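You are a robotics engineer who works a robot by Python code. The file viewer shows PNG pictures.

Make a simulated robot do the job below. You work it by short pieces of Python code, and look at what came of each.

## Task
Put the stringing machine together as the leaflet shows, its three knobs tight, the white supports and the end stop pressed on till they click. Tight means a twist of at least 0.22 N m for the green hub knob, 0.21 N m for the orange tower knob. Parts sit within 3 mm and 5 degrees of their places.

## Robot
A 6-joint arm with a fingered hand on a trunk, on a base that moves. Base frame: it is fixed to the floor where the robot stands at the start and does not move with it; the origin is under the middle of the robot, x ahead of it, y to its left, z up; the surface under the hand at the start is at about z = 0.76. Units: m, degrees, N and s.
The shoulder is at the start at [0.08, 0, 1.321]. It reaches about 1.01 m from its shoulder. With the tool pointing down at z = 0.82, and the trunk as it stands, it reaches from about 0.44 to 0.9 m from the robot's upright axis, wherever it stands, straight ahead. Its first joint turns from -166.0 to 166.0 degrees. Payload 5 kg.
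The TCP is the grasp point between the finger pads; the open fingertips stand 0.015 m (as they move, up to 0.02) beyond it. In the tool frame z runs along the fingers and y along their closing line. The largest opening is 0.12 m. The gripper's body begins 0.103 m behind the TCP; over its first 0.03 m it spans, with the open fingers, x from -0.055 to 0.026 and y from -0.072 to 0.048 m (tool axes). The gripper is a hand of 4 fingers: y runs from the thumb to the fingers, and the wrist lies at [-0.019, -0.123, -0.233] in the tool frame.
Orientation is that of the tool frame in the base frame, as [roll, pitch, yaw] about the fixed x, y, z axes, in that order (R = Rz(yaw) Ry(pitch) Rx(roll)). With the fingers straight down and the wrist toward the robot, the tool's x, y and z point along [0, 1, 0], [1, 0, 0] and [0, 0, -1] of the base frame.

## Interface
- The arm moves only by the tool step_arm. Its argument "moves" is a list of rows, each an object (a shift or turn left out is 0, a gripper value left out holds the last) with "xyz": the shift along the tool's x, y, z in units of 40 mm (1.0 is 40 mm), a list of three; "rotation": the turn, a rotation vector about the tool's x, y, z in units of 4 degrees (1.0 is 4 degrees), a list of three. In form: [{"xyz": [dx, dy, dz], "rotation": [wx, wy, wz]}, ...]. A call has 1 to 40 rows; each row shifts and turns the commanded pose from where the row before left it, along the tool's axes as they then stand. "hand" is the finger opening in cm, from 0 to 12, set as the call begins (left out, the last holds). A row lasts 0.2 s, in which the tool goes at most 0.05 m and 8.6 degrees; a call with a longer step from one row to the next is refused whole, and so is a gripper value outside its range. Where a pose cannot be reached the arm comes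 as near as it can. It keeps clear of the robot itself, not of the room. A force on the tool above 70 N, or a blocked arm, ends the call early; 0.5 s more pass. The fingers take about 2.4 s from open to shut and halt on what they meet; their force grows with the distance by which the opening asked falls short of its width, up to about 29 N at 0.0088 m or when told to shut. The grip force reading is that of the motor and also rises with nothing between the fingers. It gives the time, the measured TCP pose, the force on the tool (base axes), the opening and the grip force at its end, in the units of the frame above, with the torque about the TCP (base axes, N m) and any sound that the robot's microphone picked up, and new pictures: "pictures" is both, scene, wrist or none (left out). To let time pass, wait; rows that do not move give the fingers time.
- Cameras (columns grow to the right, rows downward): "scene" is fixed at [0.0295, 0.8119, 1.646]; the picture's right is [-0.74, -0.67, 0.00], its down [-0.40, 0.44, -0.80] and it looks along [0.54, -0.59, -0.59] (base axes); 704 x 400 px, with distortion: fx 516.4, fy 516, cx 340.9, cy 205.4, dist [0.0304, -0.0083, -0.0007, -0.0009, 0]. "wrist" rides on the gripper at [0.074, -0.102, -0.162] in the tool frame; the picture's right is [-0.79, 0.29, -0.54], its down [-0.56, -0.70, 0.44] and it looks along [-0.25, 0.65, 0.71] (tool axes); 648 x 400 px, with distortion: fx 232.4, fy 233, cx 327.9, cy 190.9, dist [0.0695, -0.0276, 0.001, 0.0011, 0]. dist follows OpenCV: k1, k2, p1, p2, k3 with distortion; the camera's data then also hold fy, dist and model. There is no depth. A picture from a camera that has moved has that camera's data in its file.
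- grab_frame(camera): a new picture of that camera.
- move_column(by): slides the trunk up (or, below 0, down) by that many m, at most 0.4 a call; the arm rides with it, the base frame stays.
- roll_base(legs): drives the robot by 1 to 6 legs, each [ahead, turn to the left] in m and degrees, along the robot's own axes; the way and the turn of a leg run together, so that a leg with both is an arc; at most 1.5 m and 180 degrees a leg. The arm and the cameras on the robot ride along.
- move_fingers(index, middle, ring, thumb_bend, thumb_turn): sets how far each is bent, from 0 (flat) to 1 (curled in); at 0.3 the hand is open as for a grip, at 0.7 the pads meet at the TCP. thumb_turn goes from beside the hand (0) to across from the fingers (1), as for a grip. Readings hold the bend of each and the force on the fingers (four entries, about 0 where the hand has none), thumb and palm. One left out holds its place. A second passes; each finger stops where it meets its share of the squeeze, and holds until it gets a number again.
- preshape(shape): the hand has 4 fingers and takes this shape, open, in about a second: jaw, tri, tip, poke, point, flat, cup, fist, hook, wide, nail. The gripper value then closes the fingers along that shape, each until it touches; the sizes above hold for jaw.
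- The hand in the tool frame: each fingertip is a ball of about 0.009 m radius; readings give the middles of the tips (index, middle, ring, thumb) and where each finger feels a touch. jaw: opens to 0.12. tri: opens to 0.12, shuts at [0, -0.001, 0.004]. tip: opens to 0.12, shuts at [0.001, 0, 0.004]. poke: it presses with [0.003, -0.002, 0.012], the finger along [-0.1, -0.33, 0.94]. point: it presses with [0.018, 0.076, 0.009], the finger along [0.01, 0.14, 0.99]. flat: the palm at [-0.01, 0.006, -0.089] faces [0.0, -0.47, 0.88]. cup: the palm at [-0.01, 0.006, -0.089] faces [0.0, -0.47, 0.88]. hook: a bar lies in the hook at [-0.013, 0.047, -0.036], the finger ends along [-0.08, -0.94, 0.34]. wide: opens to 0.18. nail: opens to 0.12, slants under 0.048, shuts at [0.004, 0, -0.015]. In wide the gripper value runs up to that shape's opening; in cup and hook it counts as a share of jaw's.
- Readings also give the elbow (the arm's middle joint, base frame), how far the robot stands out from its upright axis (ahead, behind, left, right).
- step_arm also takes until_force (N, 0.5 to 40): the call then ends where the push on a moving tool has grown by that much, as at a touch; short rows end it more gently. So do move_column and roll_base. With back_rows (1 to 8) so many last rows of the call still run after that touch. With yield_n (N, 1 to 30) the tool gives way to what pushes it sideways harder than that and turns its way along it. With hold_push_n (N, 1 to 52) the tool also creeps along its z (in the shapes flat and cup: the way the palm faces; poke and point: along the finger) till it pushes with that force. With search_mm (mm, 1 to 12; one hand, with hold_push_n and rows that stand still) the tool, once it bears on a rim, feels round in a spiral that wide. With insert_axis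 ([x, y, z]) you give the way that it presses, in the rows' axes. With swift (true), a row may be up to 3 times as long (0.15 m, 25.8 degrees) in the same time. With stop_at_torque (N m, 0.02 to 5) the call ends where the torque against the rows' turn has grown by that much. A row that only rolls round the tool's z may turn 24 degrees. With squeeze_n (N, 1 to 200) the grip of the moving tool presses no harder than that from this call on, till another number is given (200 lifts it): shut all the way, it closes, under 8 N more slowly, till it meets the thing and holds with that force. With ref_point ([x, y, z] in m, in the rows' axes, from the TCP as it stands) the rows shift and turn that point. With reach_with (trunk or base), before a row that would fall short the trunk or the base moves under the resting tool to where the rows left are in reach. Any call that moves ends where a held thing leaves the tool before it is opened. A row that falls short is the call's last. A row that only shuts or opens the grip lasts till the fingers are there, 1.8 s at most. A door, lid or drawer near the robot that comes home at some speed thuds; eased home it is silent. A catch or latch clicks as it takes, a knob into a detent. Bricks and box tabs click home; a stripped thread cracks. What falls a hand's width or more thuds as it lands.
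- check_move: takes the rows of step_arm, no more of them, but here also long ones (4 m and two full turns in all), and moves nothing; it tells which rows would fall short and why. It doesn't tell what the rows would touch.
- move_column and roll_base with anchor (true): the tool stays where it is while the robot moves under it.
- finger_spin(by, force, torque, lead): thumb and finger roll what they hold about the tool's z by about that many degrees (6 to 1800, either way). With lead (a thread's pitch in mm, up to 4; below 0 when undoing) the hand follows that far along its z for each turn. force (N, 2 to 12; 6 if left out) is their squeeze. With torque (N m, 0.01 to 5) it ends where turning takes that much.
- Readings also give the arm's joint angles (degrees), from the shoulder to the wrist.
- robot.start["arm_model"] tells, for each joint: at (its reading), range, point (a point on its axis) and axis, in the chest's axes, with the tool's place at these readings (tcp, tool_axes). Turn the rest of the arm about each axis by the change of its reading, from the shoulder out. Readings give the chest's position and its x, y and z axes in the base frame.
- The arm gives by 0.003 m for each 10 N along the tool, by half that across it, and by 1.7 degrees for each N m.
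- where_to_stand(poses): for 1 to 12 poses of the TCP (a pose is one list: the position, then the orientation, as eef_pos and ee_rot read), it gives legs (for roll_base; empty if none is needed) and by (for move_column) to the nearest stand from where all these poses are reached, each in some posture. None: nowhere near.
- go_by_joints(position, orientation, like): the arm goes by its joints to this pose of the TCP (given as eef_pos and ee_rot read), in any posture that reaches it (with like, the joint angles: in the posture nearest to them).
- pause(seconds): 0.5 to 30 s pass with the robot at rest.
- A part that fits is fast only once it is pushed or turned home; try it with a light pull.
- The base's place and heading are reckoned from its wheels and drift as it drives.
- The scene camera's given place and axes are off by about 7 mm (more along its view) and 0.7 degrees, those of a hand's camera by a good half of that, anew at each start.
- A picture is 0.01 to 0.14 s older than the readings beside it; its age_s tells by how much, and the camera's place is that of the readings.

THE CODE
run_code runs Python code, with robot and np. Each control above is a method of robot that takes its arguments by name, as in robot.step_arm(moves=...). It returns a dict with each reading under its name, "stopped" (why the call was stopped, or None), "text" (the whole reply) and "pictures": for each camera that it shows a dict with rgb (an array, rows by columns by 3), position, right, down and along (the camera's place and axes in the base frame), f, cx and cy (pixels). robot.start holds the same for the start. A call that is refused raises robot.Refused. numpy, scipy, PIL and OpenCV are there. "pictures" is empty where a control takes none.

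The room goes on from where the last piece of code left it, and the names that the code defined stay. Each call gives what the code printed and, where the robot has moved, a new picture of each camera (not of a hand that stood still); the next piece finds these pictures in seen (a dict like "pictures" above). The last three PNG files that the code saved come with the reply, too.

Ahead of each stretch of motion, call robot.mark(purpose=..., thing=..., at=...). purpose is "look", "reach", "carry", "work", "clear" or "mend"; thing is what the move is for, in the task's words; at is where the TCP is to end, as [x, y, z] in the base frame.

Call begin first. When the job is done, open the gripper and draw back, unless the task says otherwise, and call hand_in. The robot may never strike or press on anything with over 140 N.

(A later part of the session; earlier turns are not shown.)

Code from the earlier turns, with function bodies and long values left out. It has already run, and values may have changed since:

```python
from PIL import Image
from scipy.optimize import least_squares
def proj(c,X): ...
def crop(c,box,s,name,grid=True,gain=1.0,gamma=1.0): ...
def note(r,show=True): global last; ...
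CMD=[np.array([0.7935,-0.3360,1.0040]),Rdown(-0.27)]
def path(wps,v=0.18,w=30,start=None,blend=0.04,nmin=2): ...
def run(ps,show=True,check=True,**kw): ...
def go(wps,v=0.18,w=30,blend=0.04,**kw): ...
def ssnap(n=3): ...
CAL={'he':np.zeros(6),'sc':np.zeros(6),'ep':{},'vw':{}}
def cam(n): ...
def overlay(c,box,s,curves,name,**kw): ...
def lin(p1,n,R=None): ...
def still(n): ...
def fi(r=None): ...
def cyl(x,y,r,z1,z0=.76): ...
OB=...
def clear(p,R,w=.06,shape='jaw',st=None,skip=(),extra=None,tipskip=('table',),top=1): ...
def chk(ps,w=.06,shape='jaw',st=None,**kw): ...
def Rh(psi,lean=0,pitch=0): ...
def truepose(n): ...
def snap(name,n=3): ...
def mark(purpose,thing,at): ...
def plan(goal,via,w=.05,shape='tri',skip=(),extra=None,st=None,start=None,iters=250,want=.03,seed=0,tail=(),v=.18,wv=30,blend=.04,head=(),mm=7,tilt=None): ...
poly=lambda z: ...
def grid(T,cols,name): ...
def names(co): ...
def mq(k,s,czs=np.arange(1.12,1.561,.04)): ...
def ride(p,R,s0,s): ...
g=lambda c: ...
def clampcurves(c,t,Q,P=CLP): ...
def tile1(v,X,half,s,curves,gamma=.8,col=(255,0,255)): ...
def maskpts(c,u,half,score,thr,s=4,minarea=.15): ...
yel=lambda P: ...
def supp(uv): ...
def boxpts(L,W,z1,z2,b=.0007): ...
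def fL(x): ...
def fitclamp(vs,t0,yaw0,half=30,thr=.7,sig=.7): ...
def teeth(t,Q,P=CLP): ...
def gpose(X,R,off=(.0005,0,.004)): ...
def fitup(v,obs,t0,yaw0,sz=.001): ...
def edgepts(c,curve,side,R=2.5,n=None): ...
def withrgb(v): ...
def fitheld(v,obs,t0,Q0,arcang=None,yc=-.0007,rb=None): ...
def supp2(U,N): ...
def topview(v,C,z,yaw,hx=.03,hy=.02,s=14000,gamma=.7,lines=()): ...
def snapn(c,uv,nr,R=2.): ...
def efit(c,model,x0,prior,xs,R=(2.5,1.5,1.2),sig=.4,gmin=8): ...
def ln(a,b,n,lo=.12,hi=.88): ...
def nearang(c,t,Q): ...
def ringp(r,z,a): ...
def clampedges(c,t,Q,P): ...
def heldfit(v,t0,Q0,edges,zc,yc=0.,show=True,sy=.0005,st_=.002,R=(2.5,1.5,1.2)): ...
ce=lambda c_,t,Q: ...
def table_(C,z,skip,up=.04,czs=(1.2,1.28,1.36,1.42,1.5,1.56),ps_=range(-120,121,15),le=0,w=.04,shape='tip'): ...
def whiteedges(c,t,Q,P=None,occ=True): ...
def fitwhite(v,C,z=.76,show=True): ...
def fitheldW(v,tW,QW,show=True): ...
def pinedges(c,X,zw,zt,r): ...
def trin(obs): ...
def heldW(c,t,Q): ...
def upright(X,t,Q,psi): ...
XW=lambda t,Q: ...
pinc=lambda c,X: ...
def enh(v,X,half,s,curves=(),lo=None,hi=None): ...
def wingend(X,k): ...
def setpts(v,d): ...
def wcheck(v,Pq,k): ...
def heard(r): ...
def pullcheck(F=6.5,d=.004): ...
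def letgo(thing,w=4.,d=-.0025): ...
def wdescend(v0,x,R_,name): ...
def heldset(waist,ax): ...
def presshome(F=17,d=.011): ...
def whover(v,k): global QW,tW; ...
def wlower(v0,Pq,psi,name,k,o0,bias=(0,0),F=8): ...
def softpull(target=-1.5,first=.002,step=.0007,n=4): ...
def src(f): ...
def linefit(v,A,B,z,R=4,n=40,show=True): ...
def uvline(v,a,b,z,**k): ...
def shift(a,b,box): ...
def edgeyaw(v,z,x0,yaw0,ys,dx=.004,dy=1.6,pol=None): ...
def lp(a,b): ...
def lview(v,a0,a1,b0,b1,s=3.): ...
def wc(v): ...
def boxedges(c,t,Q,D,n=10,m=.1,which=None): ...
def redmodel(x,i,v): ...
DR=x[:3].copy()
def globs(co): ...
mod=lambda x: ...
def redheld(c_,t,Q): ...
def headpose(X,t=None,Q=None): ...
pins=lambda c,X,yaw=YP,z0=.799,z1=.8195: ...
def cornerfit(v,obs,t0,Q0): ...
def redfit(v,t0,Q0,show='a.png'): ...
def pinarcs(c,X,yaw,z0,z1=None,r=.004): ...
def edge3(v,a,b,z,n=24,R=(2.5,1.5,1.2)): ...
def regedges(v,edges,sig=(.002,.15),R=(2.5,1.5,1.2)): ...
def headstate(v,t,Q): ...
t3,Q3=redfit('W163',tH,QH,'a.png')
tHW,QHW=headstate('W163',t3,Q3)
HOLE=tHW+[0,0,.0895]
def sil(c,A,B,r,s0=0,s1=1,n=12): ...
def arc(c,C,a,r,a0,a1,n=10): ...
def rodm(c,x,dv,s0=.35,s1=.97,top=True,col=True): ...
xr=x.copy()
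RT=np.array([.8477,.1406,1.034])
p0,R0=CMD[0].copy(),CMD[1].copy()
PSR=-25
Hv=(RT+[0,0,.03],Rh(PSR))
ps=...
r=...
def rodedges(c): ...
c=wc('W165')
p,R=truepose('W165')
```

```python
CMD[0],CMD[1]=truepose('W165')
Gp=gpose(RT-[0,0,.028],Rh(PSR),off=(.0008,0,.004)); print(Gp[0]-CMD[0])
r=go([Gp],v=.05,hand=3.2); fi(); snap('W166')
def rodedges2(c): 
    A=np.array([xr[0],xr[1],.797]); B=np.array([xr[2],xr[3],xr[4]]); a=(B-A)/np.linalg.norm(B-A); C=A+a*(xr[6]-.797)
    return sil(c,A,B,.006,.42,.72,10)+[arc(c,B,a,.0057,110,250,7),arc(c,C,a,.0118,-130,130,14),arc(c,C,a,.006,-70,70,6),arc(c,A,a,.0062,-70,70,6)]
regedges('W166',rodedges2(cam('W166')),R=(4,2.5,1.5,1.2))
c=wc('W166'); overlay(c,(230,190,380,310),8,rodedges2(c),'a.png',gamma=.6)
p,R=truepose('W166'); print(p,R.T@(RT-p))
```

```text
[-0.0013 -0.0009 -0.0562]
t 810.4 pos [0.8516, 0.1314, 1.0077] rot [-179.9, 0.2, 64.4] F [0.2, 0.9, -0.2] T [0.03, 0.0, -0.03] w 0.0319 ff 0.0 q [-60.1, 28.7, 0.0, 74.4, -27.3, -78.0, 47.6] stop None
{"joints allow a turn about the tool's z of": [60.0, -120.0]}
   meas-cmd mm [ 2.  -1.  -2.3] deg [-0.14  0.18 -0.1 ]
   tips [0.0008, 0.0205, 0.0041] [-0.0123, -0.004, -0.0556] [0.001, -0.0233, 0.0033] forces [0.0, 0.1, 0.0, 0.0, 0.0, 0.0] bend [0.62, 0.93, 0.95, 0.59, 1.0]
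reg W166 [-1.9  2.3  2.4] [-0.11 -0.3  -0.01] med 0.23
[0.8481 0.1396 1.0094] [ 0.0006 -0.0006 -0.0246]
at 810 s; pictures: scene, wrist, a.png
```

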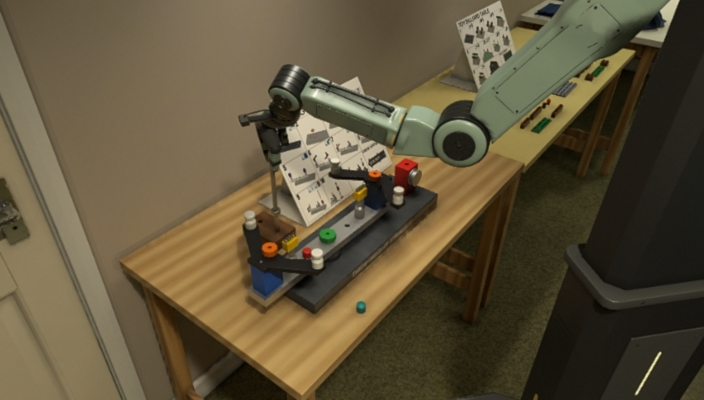

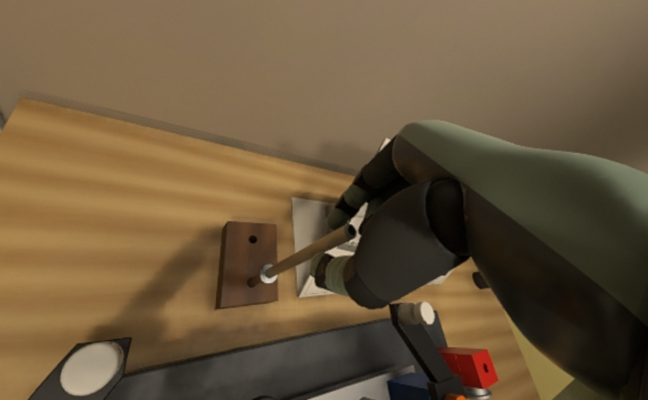

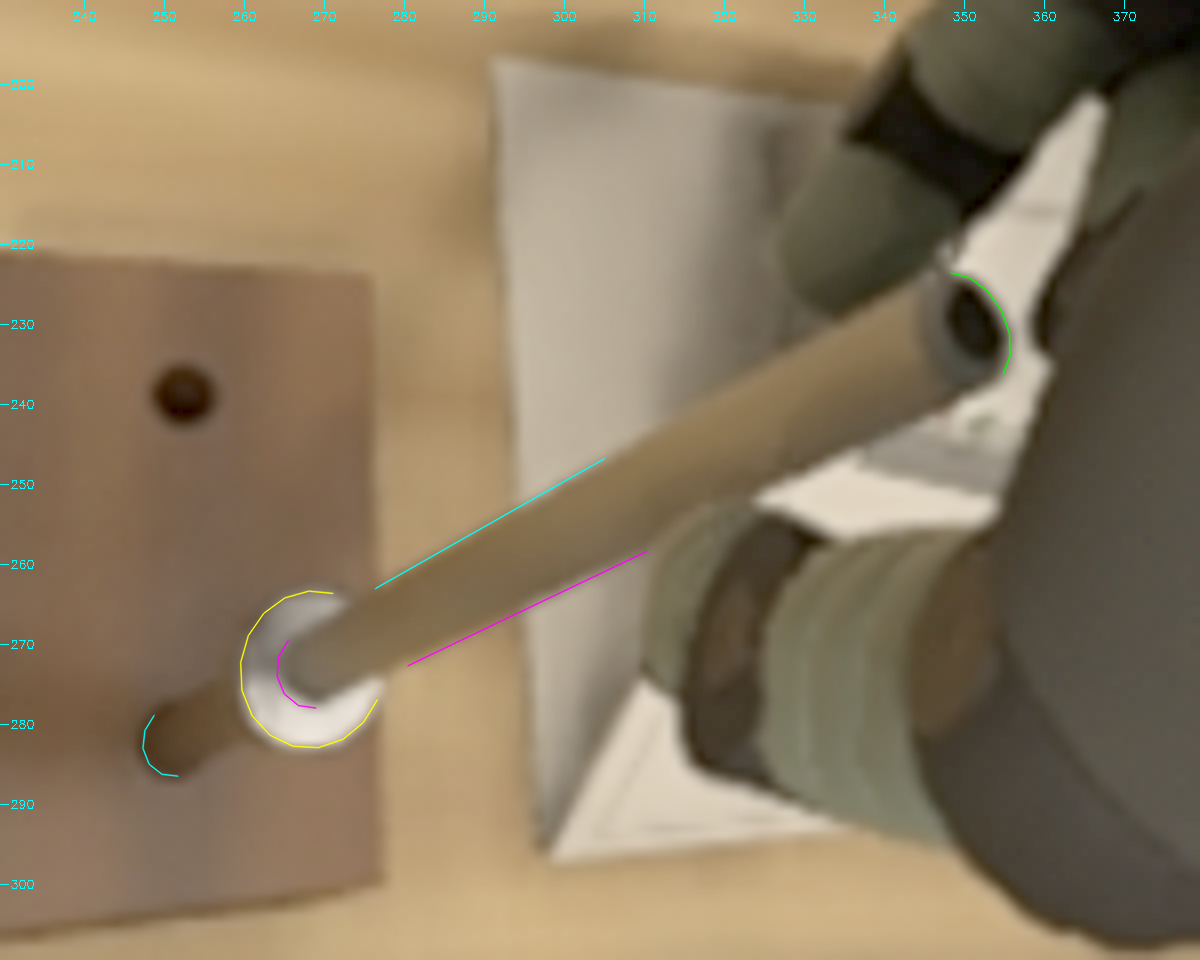

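```python
r=run(still(7),hand=0,squeeze_n=22); fi(); snap('W167'); CAL['vw']['W167']=CAL['vw']['W166'].copy()
c=wc('W167'); overlay(c,(230,190,380,310),8,rodedges2(c),'a.png',gamma=.6);
```

```text
t 813.0 pos [0.8519, 0.1315, 1.0073] rot [-180.0, 0.2, 64.4] F [-0.2, -0.5, 0.8] T [-0.02, -0.07, -0.01] w 0.0074 ff 22.0 q [-60.2, 28.7, 0.0, 74.4, -27.3, -77.9, 47.6] stop None
{'mean force': [0.11, -0.04, -0.01], 'touch': [[0.003, 0.0048, 0.0051], None, None, [0.0018, -0.0069, 0.0034]], "joints allow a turn about the tool's z of": [60.0, -120.0]}
   meas-cmd mm [ 2.3 -0.8 -2.7] deg [-0.18  0.08 -0.1 ]
   tips [0.0021, 0.0111, 0.0052] [-0.0109, -0.0032, -0.0683] [-0.0001, -0.0129, 0.0029] forces [20.1, 0.1, 0.1, 0.0, 19.6, 0.0] bend [0.68, 1.0, 1.0, 0.67, 1.0]
at 813 s; pictures: scene, wrist, a.png
```

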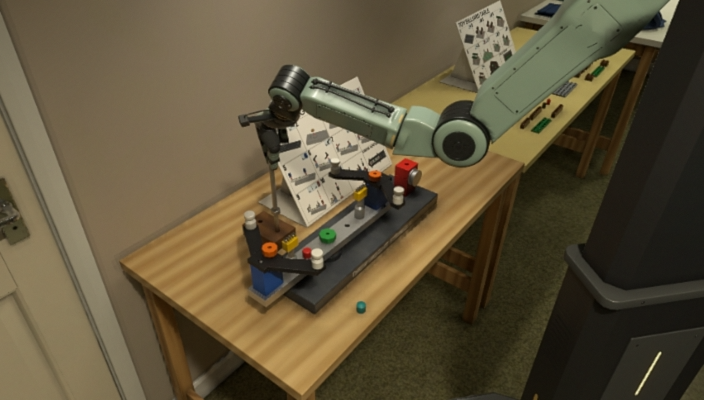

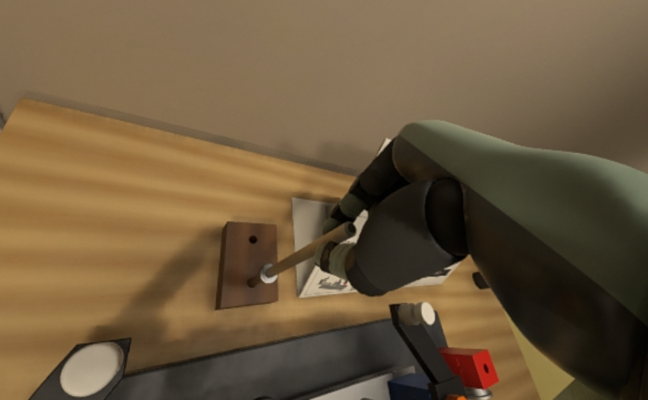

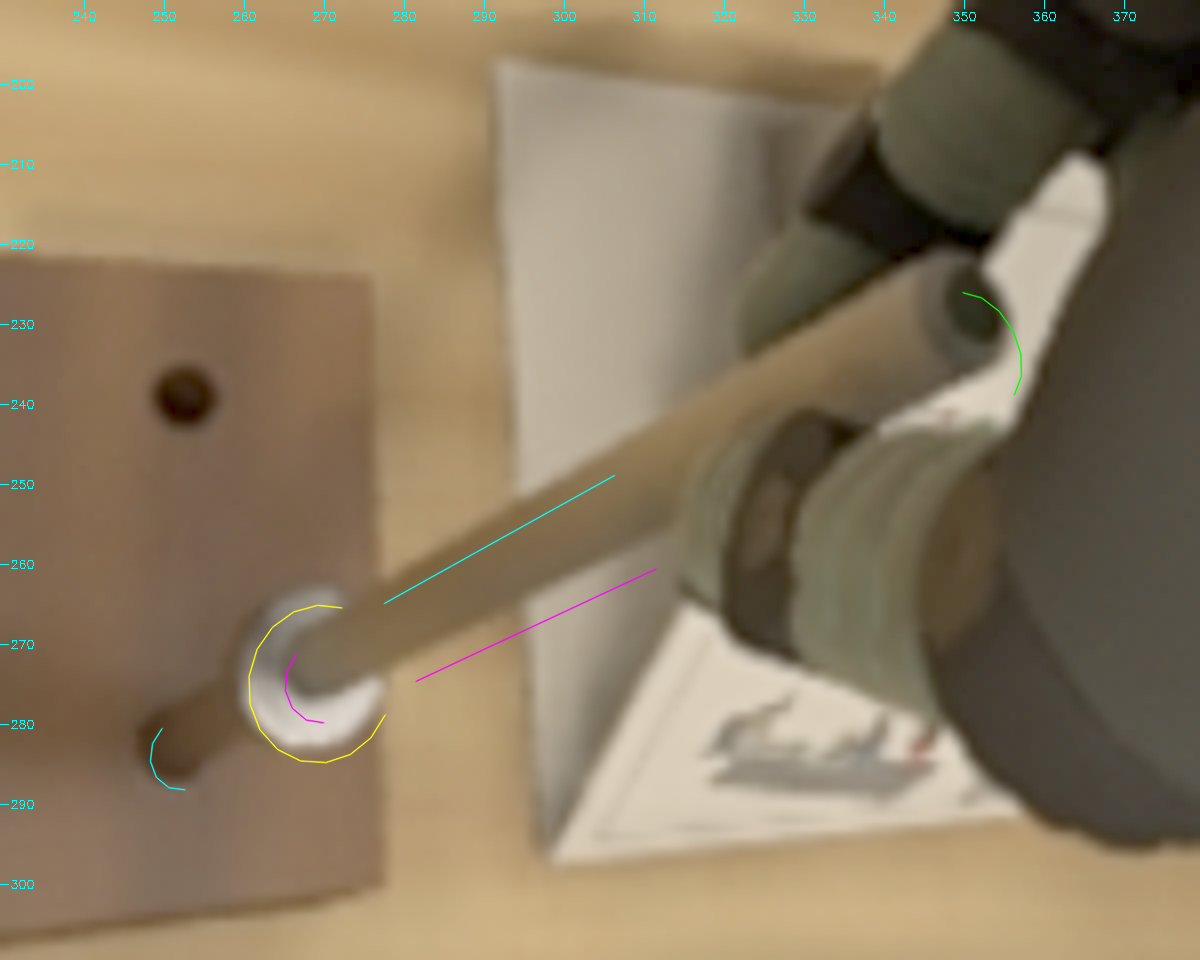

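```python
CMD[0],CMD[1]=truepose('W166')
mark('carry','rod',[*HOLE[:2],1.10])
r=go([(CMD[0]+[0,0,.06],CMD[1])],v=.05); fi(); snap('W168')
crop(withrgb('W168'),(210,190,380,320),7,'a.png',gamma=.6)
S168=ssnap(4); crop(S168,(240,110,320,250),7,'b.png',gamma=.7);
```

```text
t 815.0 pos [0.8522, 0.1329, 1.0672] rot [-179.6, 0.1, 64.5] F [0.1, 0.1, -1.2] T [-0.03, 0.03, 0.03] w 0.0073 ff 22.3 q [-60.0, 30.5, 0.0, 81.7, -26.2, -86.0, 43.4] stop None
{'touch': [[0.0026, 0.0053, 0.0046], None, None, [0.0017, -0.006, 0.0028]], "joints allow a turn about the tool's z of": [70.0, -130.0]}
   meas-cmd mm [ 1.9  0.8 -2.2] deg [0.5  0.52 0.23]
   tips [0.0021, 0.0111, 0.0052] [-0.0109, -0.0032, -0.0683] [-0.0001, -0.0129, 0.0029] forces [19.5, 0.1, 0.0, 0.0, 19.2, 0.0] bend [0.68, 1.0, 1.0, 0.67, 1.0]
at 815 s; pictures: scene, wrist, a.png, b.png
```

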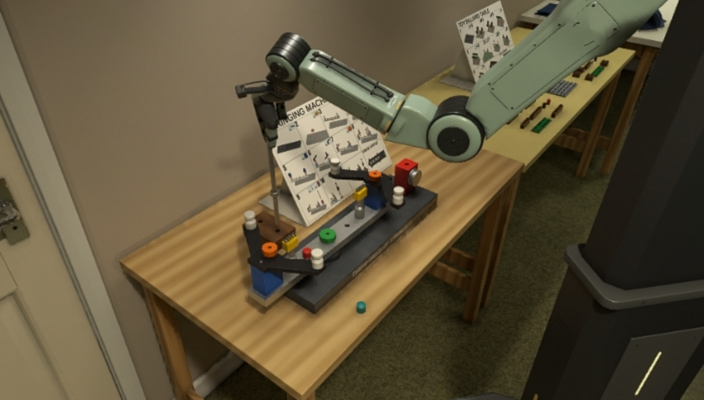

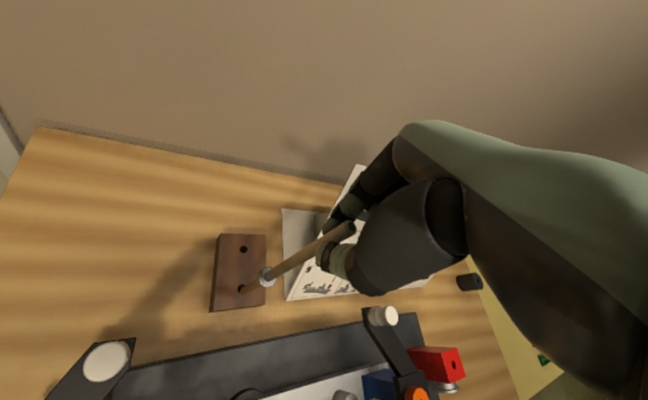

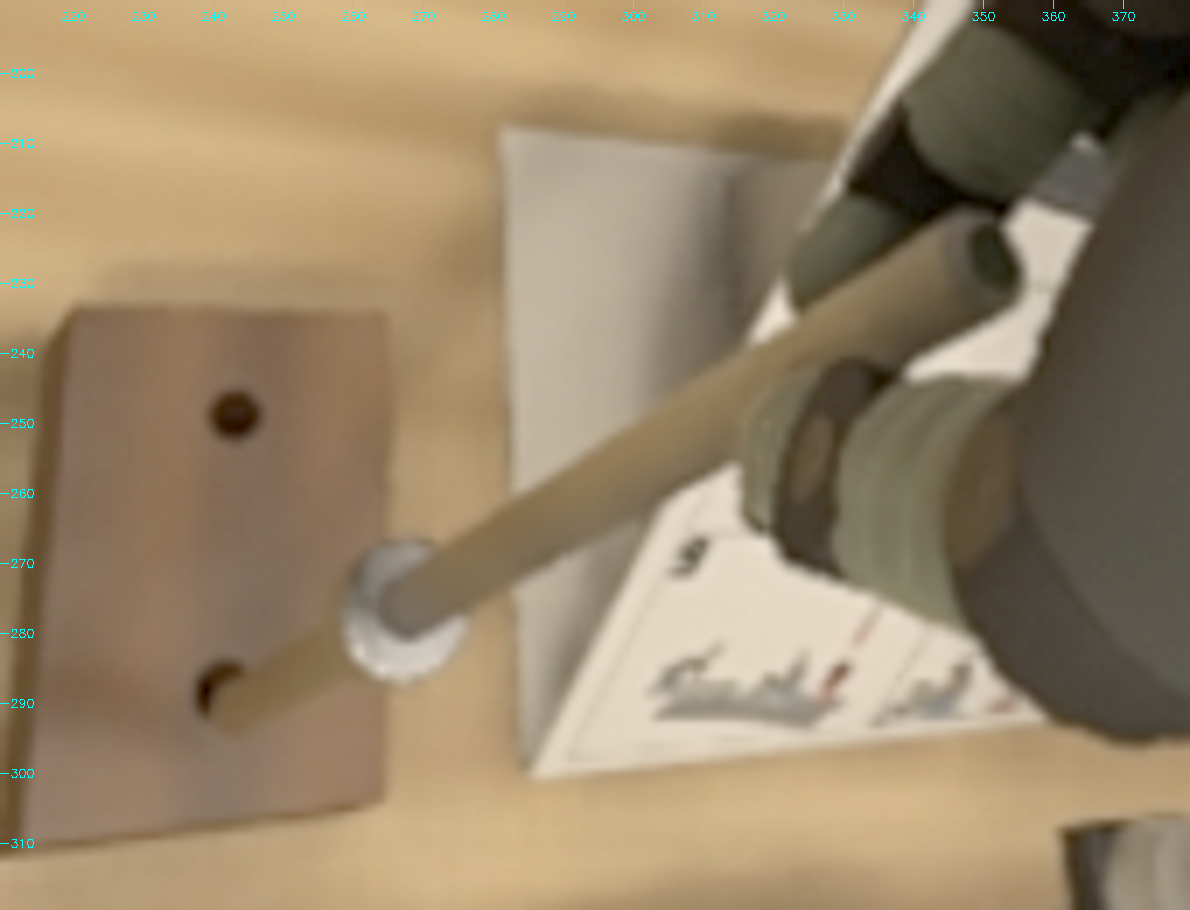

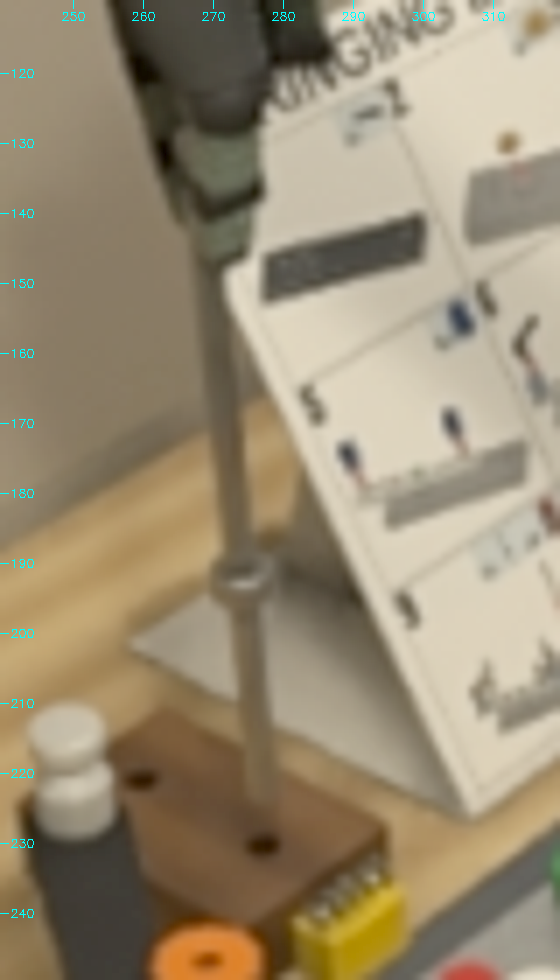

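```python
LC=.1691
def rodparts(c,Tp,a,Lr,tip=True):
    "Tp top centre, a = unit vector down the rod"
    B=Tp+a*Lr; C=Tp+a*LC
    up=sil(c,Tp,B,.006,.03,.55,16); e=[proj(c,k).mean(0)[1] for k in up]; far,near=(up[0],up[1]) if e[0]<e[1] else (up[1],up[0])
    out=[far,near[6:],arc(c,Tp+a*.0012,a,.0056,110,250,7),arc(c,C,a,.0118,-130,-40,6),arc(c,C,a,.0118,40,130,6),arc(c,C,a,.006,-70,70,6)]
    if tip: out+=sil(c,Tp,B,.006,.82,.98,6)+[arc(c,B-a*.0015,a,.0058,-70,70,7)]
    return out
def rodfit(v,x0,Lr=None,show='a.png',R=(3,2,1.3),tip=True):
    c_=withrgb(v); un=lambda x:np.array([x[3],x[4],1])/np.linalg.norm([x[3],x[4],1])
    def pr(x):
        a=un(x); G=x[:3]+a*(.004-x[2])/a[2]
        return np.r_[(G[1]+.0006)/.0006,(G[0]-.0022)/.001,(x[5]-(Lr or .275))/(.0001 if Lr else .02)]
    x,sd,E,m=efit(c_,lambda x:rodparts(c_,x[:3],un(x),x[5],tip),x0,pr,[.001]*3+[.01]*2+[.001],R=R,gmin=6)
    print(v,'top',x[:3].round(4),'dir',un(x).round(4),'L %.4f'%x[5],'tip',(x[:3]+un(x)*x[5]).round(4),'sd',(sd*1e3).round(1),'med %.2f'%m)
    if show: overlay(c_,(225,205,370,310),9,rodparts(c_,x[:3],un(x),x[5],tip),show,gamma=.6)
    return x,x[:3],un(x)
c_=withrgb('W168'); 
f=lambda x:np.r_[(proj(c_,np.array([x[:3],x[:3]+np.array([x[3],x[4],1])*LC,x[:3]+np.array([x[3],x[4],1])*x[5]]))-[[349.5,226.5],[267.3,276.6],[243.5,290.5]]).ravel(),(x[1]+x[4]*.028+.0006)/.0005]
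x0=least_squares(f,[.002,0,-.025,0,0,.275],x_scale=.001).x; print(x0.round(4))
xR,TpR,aR=rodfit('W168',x0)
p,R=truepose('W168'); print('tip world',p+R@(TpR+aR*xR[5]),'dir',R@aR)
cS=dict(cam(S168),rgb=S168['rgb']); Tw=p+R@TpR; aw=R@aR
overlay(cS,(250,140,300,240),9,sil(cS,Tw,Tw+aw*xR[5],.006,.2,1)+[arc(cS,Tw+aw*LC,aw,.012,0,360,20),arc(cS,Tw+aw*xR[5],aw,.006,0,360,20),arc(cS,np.array([xr[0],xr[1],.797]),aw,.0065,0,360,20)],'b.png',gamma=.7);
```

```text
[ 0.0032  0.0006 -0.0271 -0.0017 -0.0439  0.2654]
W168 top [ 0.0023  0.0009 -0.028 ] dir [ 0.0013 -0.043   0.9991] L 0.2701 tip [ 0.0027 -0.0107  0.2419] sd [0.4 0.6 0.7 2.1 2.8 1.8] med 0.26
tip world [0.8416 0.1468 0.8254] dir [-0.0436  0.0223 -0.9988]
at 815 s; pictures: a.png, b.png
```

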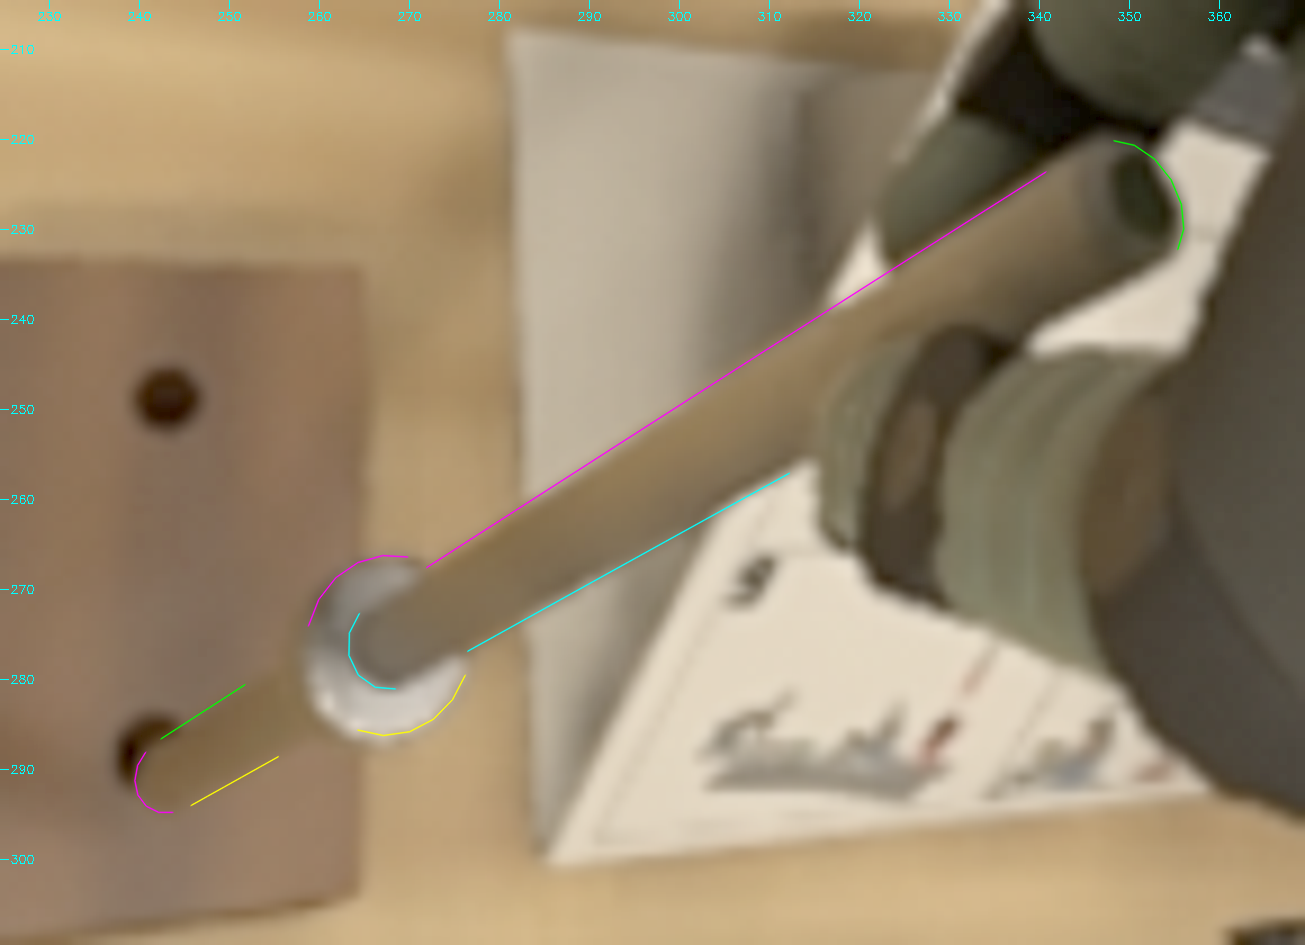

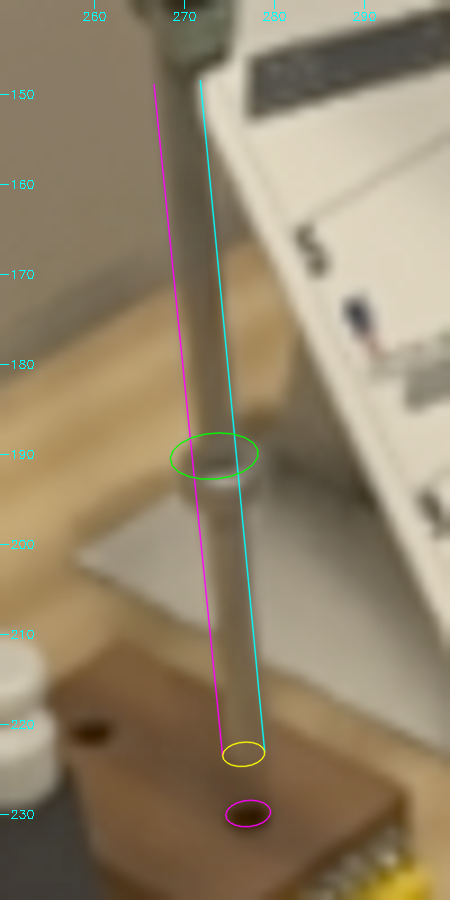

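```python
LR=.270
def rodpose(X,Tp,a,psi=PSR):
    "hand pose with the rod upright and its tip at X"
    z=-a; x_=np.cross([0,1,0],z); x_/=np.linalg.norm(x_); Q_=np.c_[x_,np.cross(z,x_),z]
    return upright(X,Tp+a*LR,Q_,psi)
OB.pop('rod'); OB.pop('collar')
ex=np.array([[*(TpR+aR*s_),.012 if abs(s_-.17)<.01 else .007] for s_ in np.arange(.05,.271,.01)])
CMD[0],CMD[1]=truepose('W168')
A_=rodpose(HOLE+[0,0,.012],TpR,aR); print(A_[0])
v1=rodpose([.848,.085,.895],TpR,aR); v2=rodpose([.835,-.075,.915],TpR,aR); v3=rodpose([.745,-.188,.915],TpR,aR)
ps=path([v1,v2,v3,A_],v=.13,w=20,blend=.04); chk(ps,.01,'tip',extra=ex,tipskip=(),skip=('block',)); chk(ps[:-5],.01,'tip',extra=ex,tipskip=(),skip=('block','table'))
```

```text
[ 0.7068 -0.2294  1.1431]
rows 20 min joint margin 18 at 16 [(0.005, 'red', 'held', 19), (0.024, 'eRB', 'held', 8), (0.027, 'mR2', 'held', 8), (0.027, 'sRB', 'held', 8)]
rows 15 min joint margin 18 at 14 [(0.024, 'eRB', 'held', 8), (0.027, 'mR2', 'held', 8), (0.027, 'sRB', 'held', 8), (0.042, 'leaflet', 'held', 4)]
at 815 s; pictures: none, as the robot has not moved
```

```python
v2=rodpose([.842,-.078,.915],TpR,aR)
ps=path([v1,v2,v3,A_],v=.13,w=20,blend=.04)
r=run(ps); fi(); snap('W169',5)
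xR,TpR,aR=rodfit('W169',xR,LR,show=None)
c=wc('W169'); Eh=boxedges(c,tHW,QHW,DR,m=0); print(list(Eh))
p,R=truepose('W169'); Tw,aw=p+R@TpR,R@aR
grid([tile1('W169',HOLE,36,11,list(Eh.values())+[arc(c,HOLE,np.array([0,0,1.]),.0063,0,360,24)]+rodparts(c,Tw,aw,LR),gamma=.7),tile1('W169',HOLE,36,11,[],gamma=.7)],2,'a.png')
```

```text
t 819.6 pos [0.7051, -0.2379, 1.1432] rot [177.3, 0.1, 64.5] F [0.3, -0.2, -3.4] T [-0.05, 0.0, -0.01] w 0.0079 ff 21.8 q [-15.8, 13.6, 0.0, 122.3, -2.2, -96.3, 2.3] stop None
{'touch': [[0.003, 0.0042, 0.0041], None, None, [0.002, -0.0061, 0.0026]], "joints allow a turn about the tool's z of": [60.0, -70.0]}
   meas-cmd mm [-0.7 -2.2  0.1] deg [-0.12 -0.2   0.  ]
   tips [0.0021, 0.0111, 0.0052] [-0.0109, -0.0032, -0.0683] [-0.0001, -0.0129, 0.0029] forces [19.0, 0.0, 0.0, 0.0, 19.1, 0.1] bend [0.68, 1.0, 1.0, 0.67, 1.0]
W169 top [ 0.0023  0.0017 -0.0275] dir [ 0.0127 -0.0611  0.998 ] L 0.2700 tip [ 0.0057 -0.0149  0.242 ] sd [0.5 0.6 0.8 2.1 2.8 0.1] med 0.38
['y-z-', 'y-z+', 'y+z+', 'x-z-', 'x-z+', 'x+z+', 'x-y-', 'x-y+', 'x+y-']
at 820 s; pictures: scene, wrist, a.png
```

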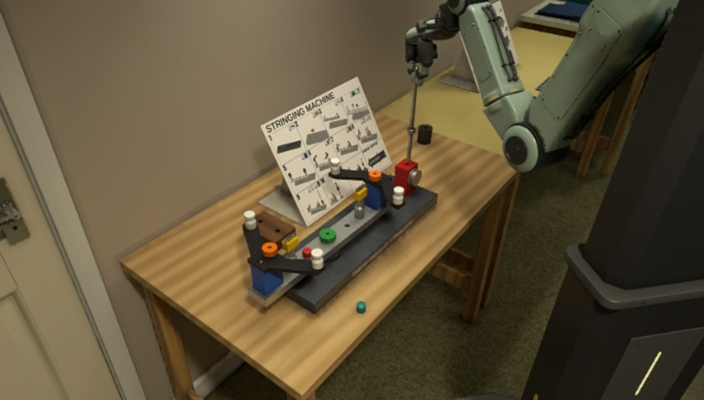

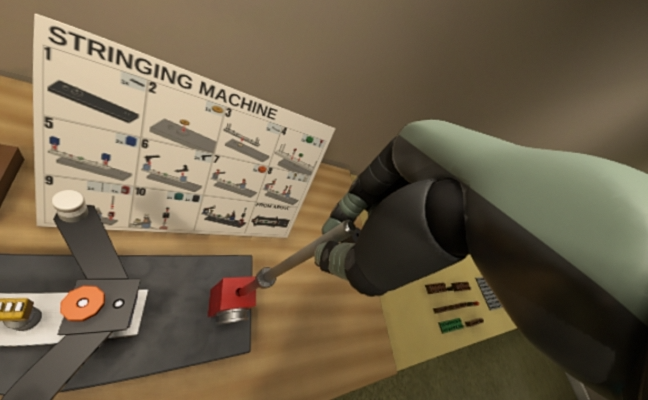

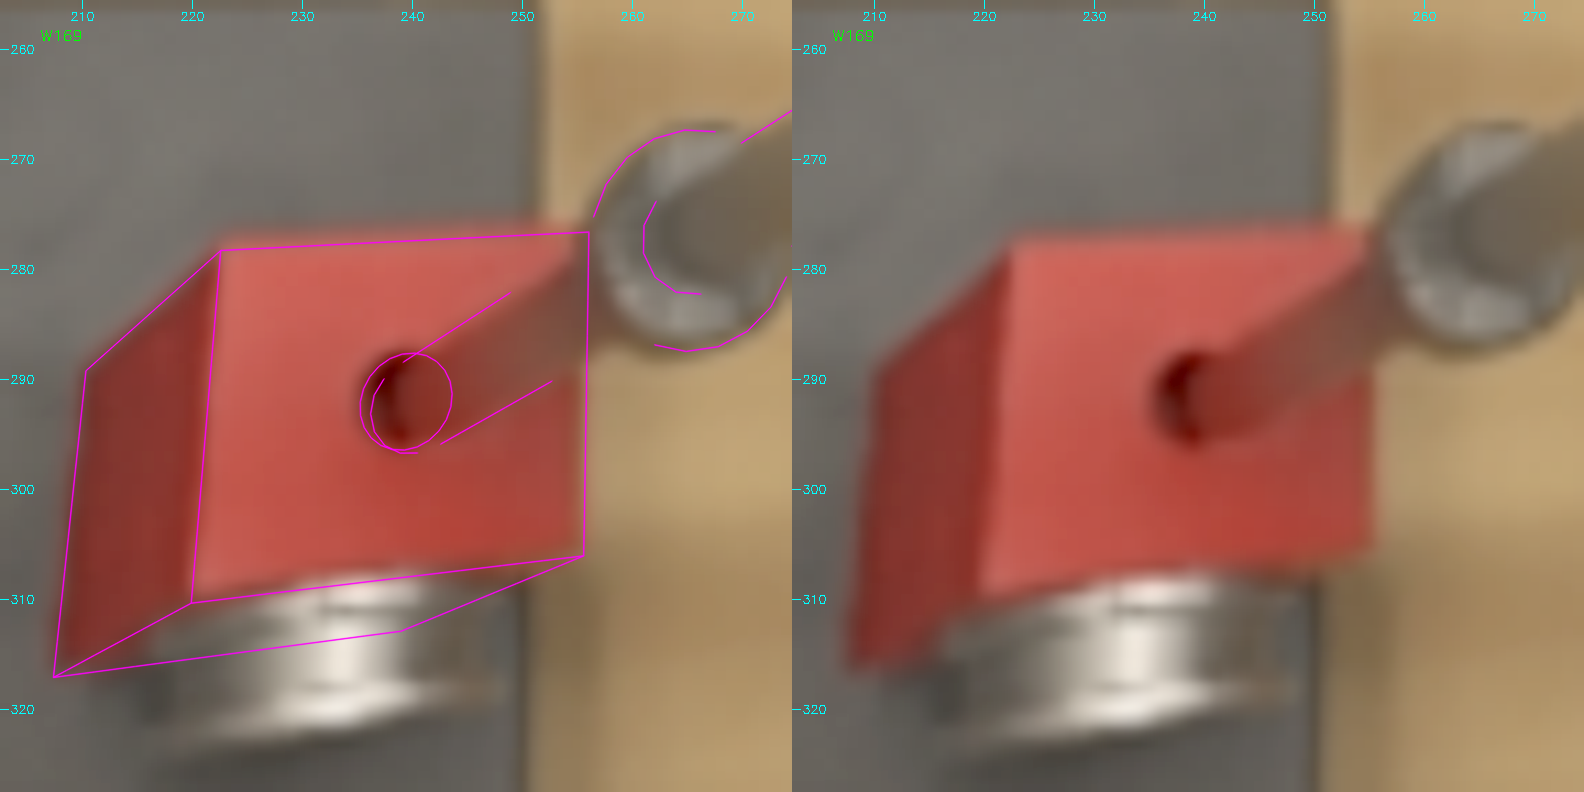

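```python
def headedges(c):
    E=boxedges(c,tHW,QHW,DR,n=12,m=.1); return [E['y+z+'][:9],E['x-z+'],E['y-z+'],E['x+z+'][:6],E['x-y+'],E['x-z-']]
regedges('W169',headedges(cam('W169')))
x0=xR.copy(); x0[3:5]=[.004,-.05]
xR2,Tp2,a2=rodfit('W169',x0,LR,show='b.png',tip=False)
def rodcheck(v,Tp,a):
    c=wc(v); p,R=truepose(v); Tw,aw=p+R@Tp,R@a; tip=Tw+aw*LR; print('tip',tip.round(4),'off mm',((tip-HOLE)*1e3).round(1),'dir',aw.round(4))
    grid([tile1(v,HOLE,26,15,headedges(c)+[arc(c,HOLE,np.array([0,0,1.]),.0063,0,360,24)]+rodparts(c,Tw,aw,LR),gamma=.7),tile1(v,HOLE,26,15,[],gamma=.7)],2,'a.png'); return tip,Tw,aw
tip,Tw,aw=rodcheck('W169',Tp2,a2)
S169=ssnap(6); cS=dict(cam(S169),rgb=S169['rgb'])
a=overlay(cS,(390,75,430,180),9,sil(cS,Tw,tip,.006,.2,1)+[arc(cS,Tw+aw*LC,aw,.012,0,360,20),arc(cS,tip,aw,.006,0,360,20),arc(cS,HOLE,aw,.0065,0,360,20)]+list(boxedges(cS,tHW,QHW,DR,m=0).values()),None,gamma=.7)
Image.fromarray(np.hstack([a,crop(cS,(390,75,430,180),9,None,gamma=.7)])).save('c.png')
```

```text
reg W169 [-0.4  0.  -1.2] [-0.07 -0.    0.03] med 0.19
W169 top [ 0.0029  0.0014 -0.0279] dir [ 0.0022 -0.053   0.9986] L 0.2700 tip [ 0.0035 -0.0129  0.2418] sd [0.5 0.7 0.9 2.5 3.3 0.1] med 0.25
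tip [ 0.7052 -0.2281  0.8993] off mm [-2.4 -0.9 10.2] dir [-0.0046  0.0022 -1.    ]
at 820 s; pictures: b.png, a.png, c.png
```

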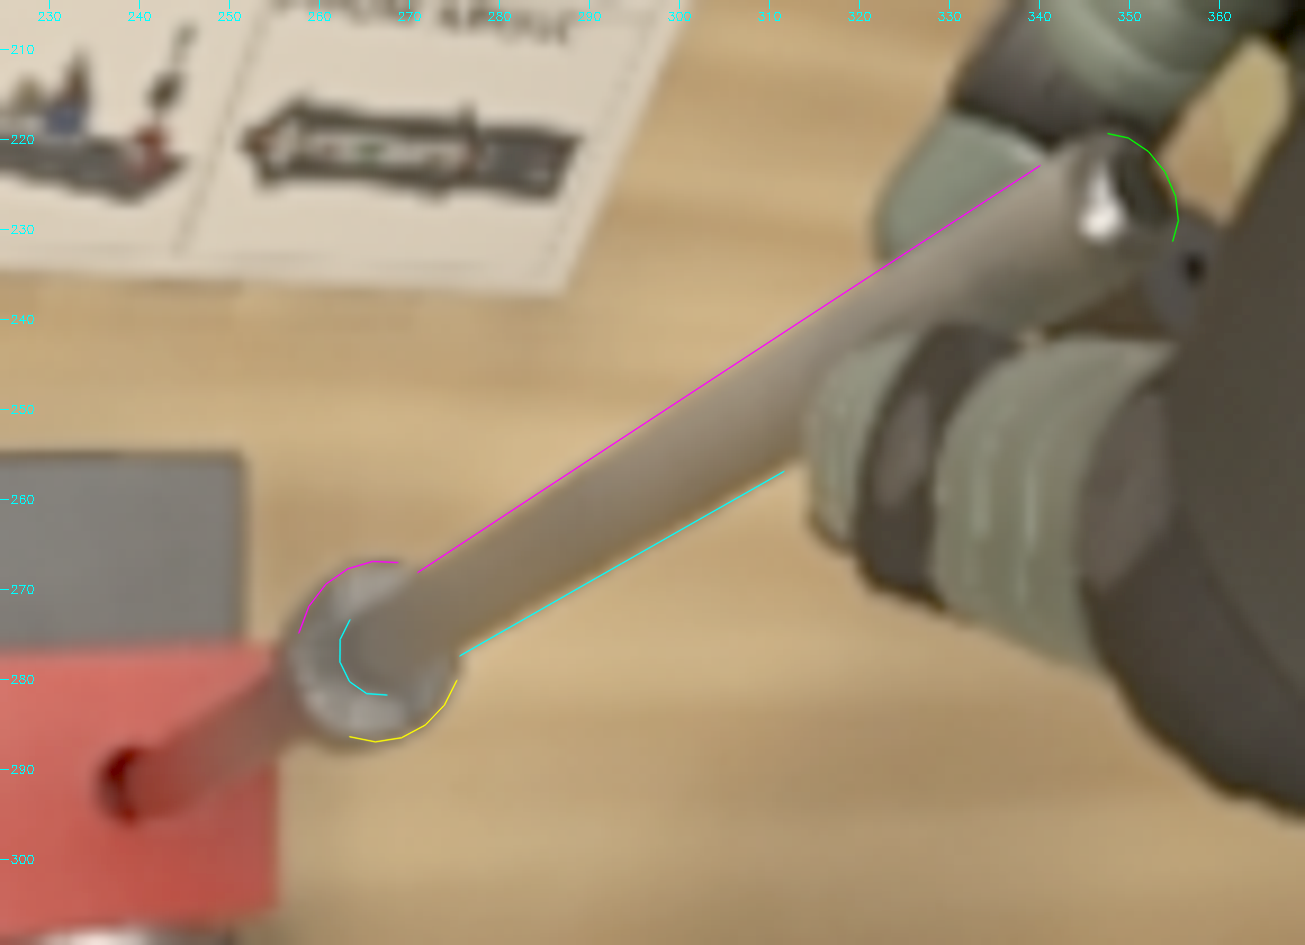

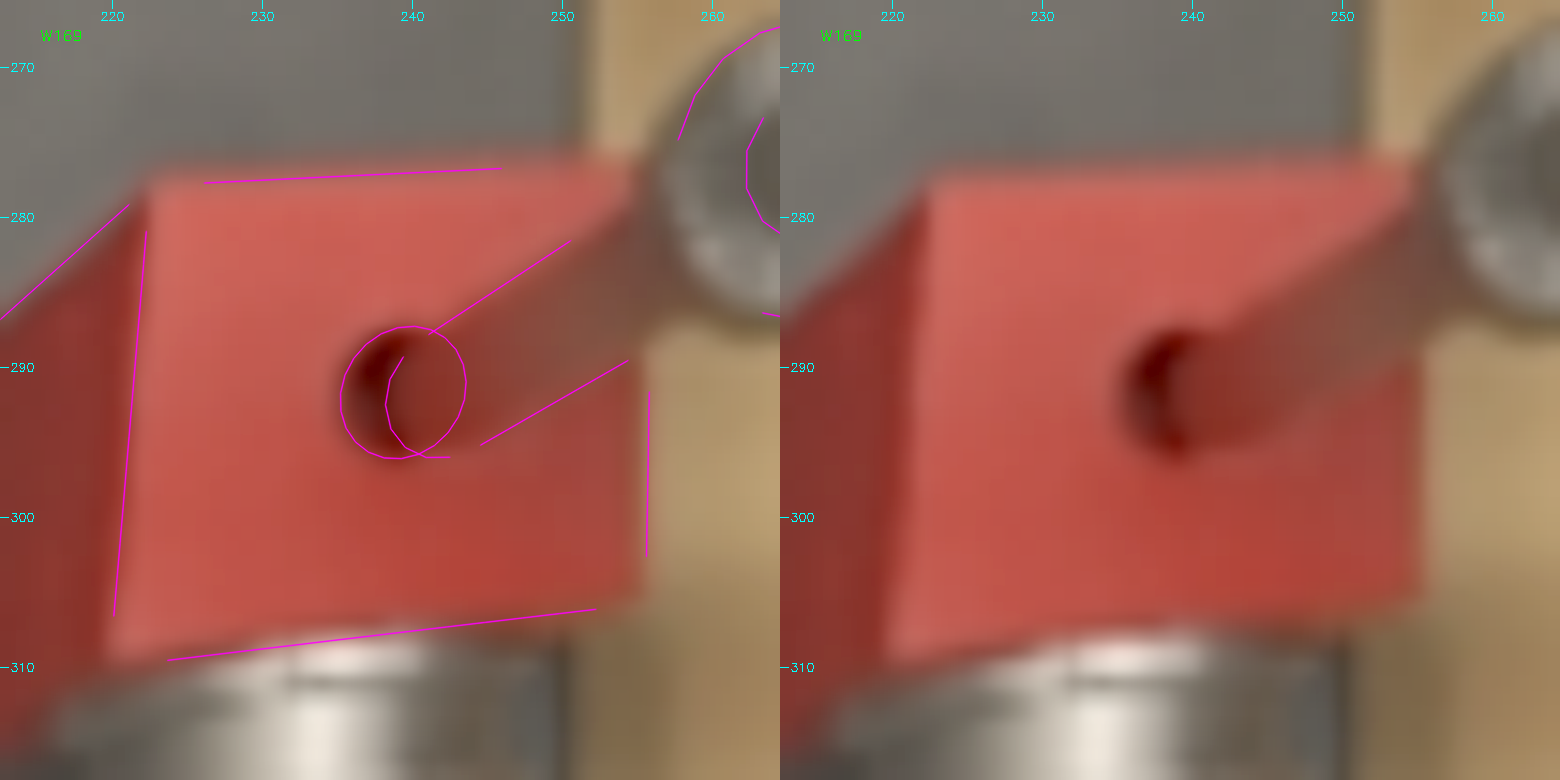

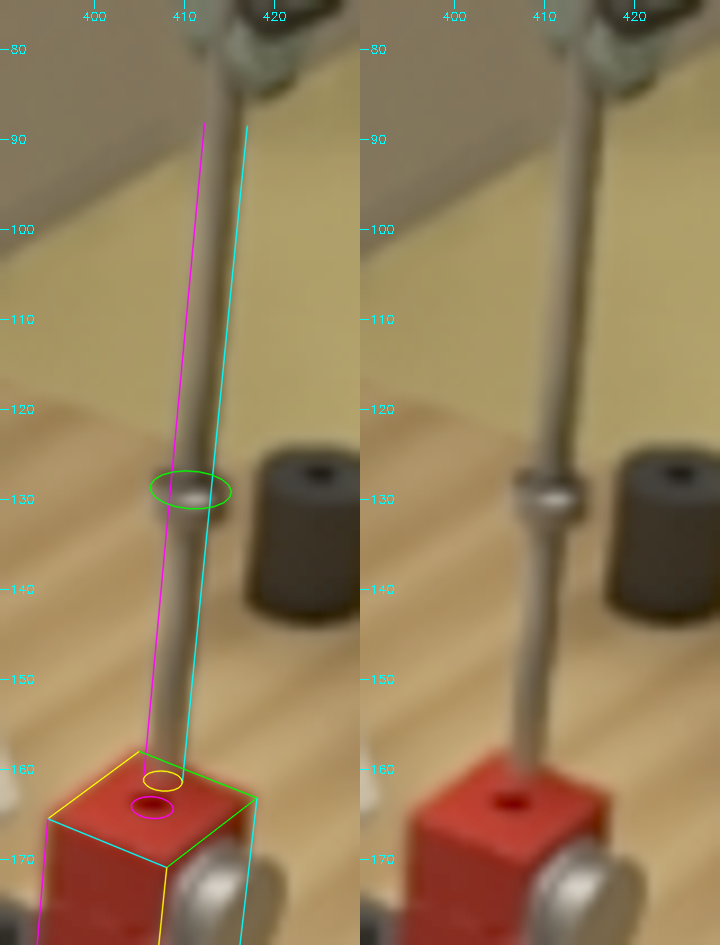

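```python
xR,TpR,aR=xR2,Tp2,a2
CMD[0],CMD[1]=truepose('W169')
p1=CMD[0]+(HOLE+[.0002,0,.0035]-tip); print(p1-CMD[0])
r=run(lin(p1,4)); snap('W170',5)
regedges('W170',headedges(cam('W170')))
xR,TpR,aR=rodfit('W170',xR,LR,show=None,tip=False)
tip,Tw,aw=rodcheck('W170',TpR,aR)
def scenerod(tip,Tw,aw,name='c.png'):
    S_=ssnap(8); cS=dict(cam(S_),rgb=S_['rgb'])
    a=overlay(cS,(392,140,422,175),20,sil(cS,Tw,tip,.006,.2,1)+[arc(cS,tip,aw,.006,0,360,20),arc(cS,HOLE,aw,.0065,0,360,20)]+list(boxedges(cS,tHW,QHW,DR,m=0).values()),None,gamma=.7)
    Image.fromarray(np.hstack([a,crop(cS,(392,140,422,175),20,None,gamma=.7)])).save(name)
scenerod(tip,Tw,aw)
```

```text
[ 0.0026  0.0009 -0.0067]
t 820.9 pos [0.707, -0.2354, 1.1351] rot [177.3, 0.1, 64.5] F [0.2, 0.7, -2.4] T [-0.02, 0.01, 0.03] w 0.0079 ff 21.9 q [-16.2, 13.2, 0.0, 121.6, -2.5, -95.1, 2.7] stop None
{'touch': [[0.0028, 0.0056, 0.0036], None, None, [0.0023, -0.0076, 0.0029]], "joints allow a turn about the tool's z of": [60.0, -80.0]}
   meas-cmd mm [0.3 1.3 0.4] deg [0.04 0.03 0.12]
reg W170 [-1.3  0.1  0.3] [-0.08 -0.02 -0.04] med 0.21
W170 top [ 0.0031  0.0014 -0.0275] dir [-0.003  -0.055   0.9985] L 0.2700 tip [ 0.0023 -0.0135  0.2421] sd [0.5 0.7 0.8 2.4 3.1 0.1] med 0.23
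tip [ 0.7061 -0.2272  0.8929] off mm [-1.5 -0.1  3.8] dir [-0.0075 -0.0017 -1.    ]
at 821 s; pictures: scene, wrist, a.png, c.png
```

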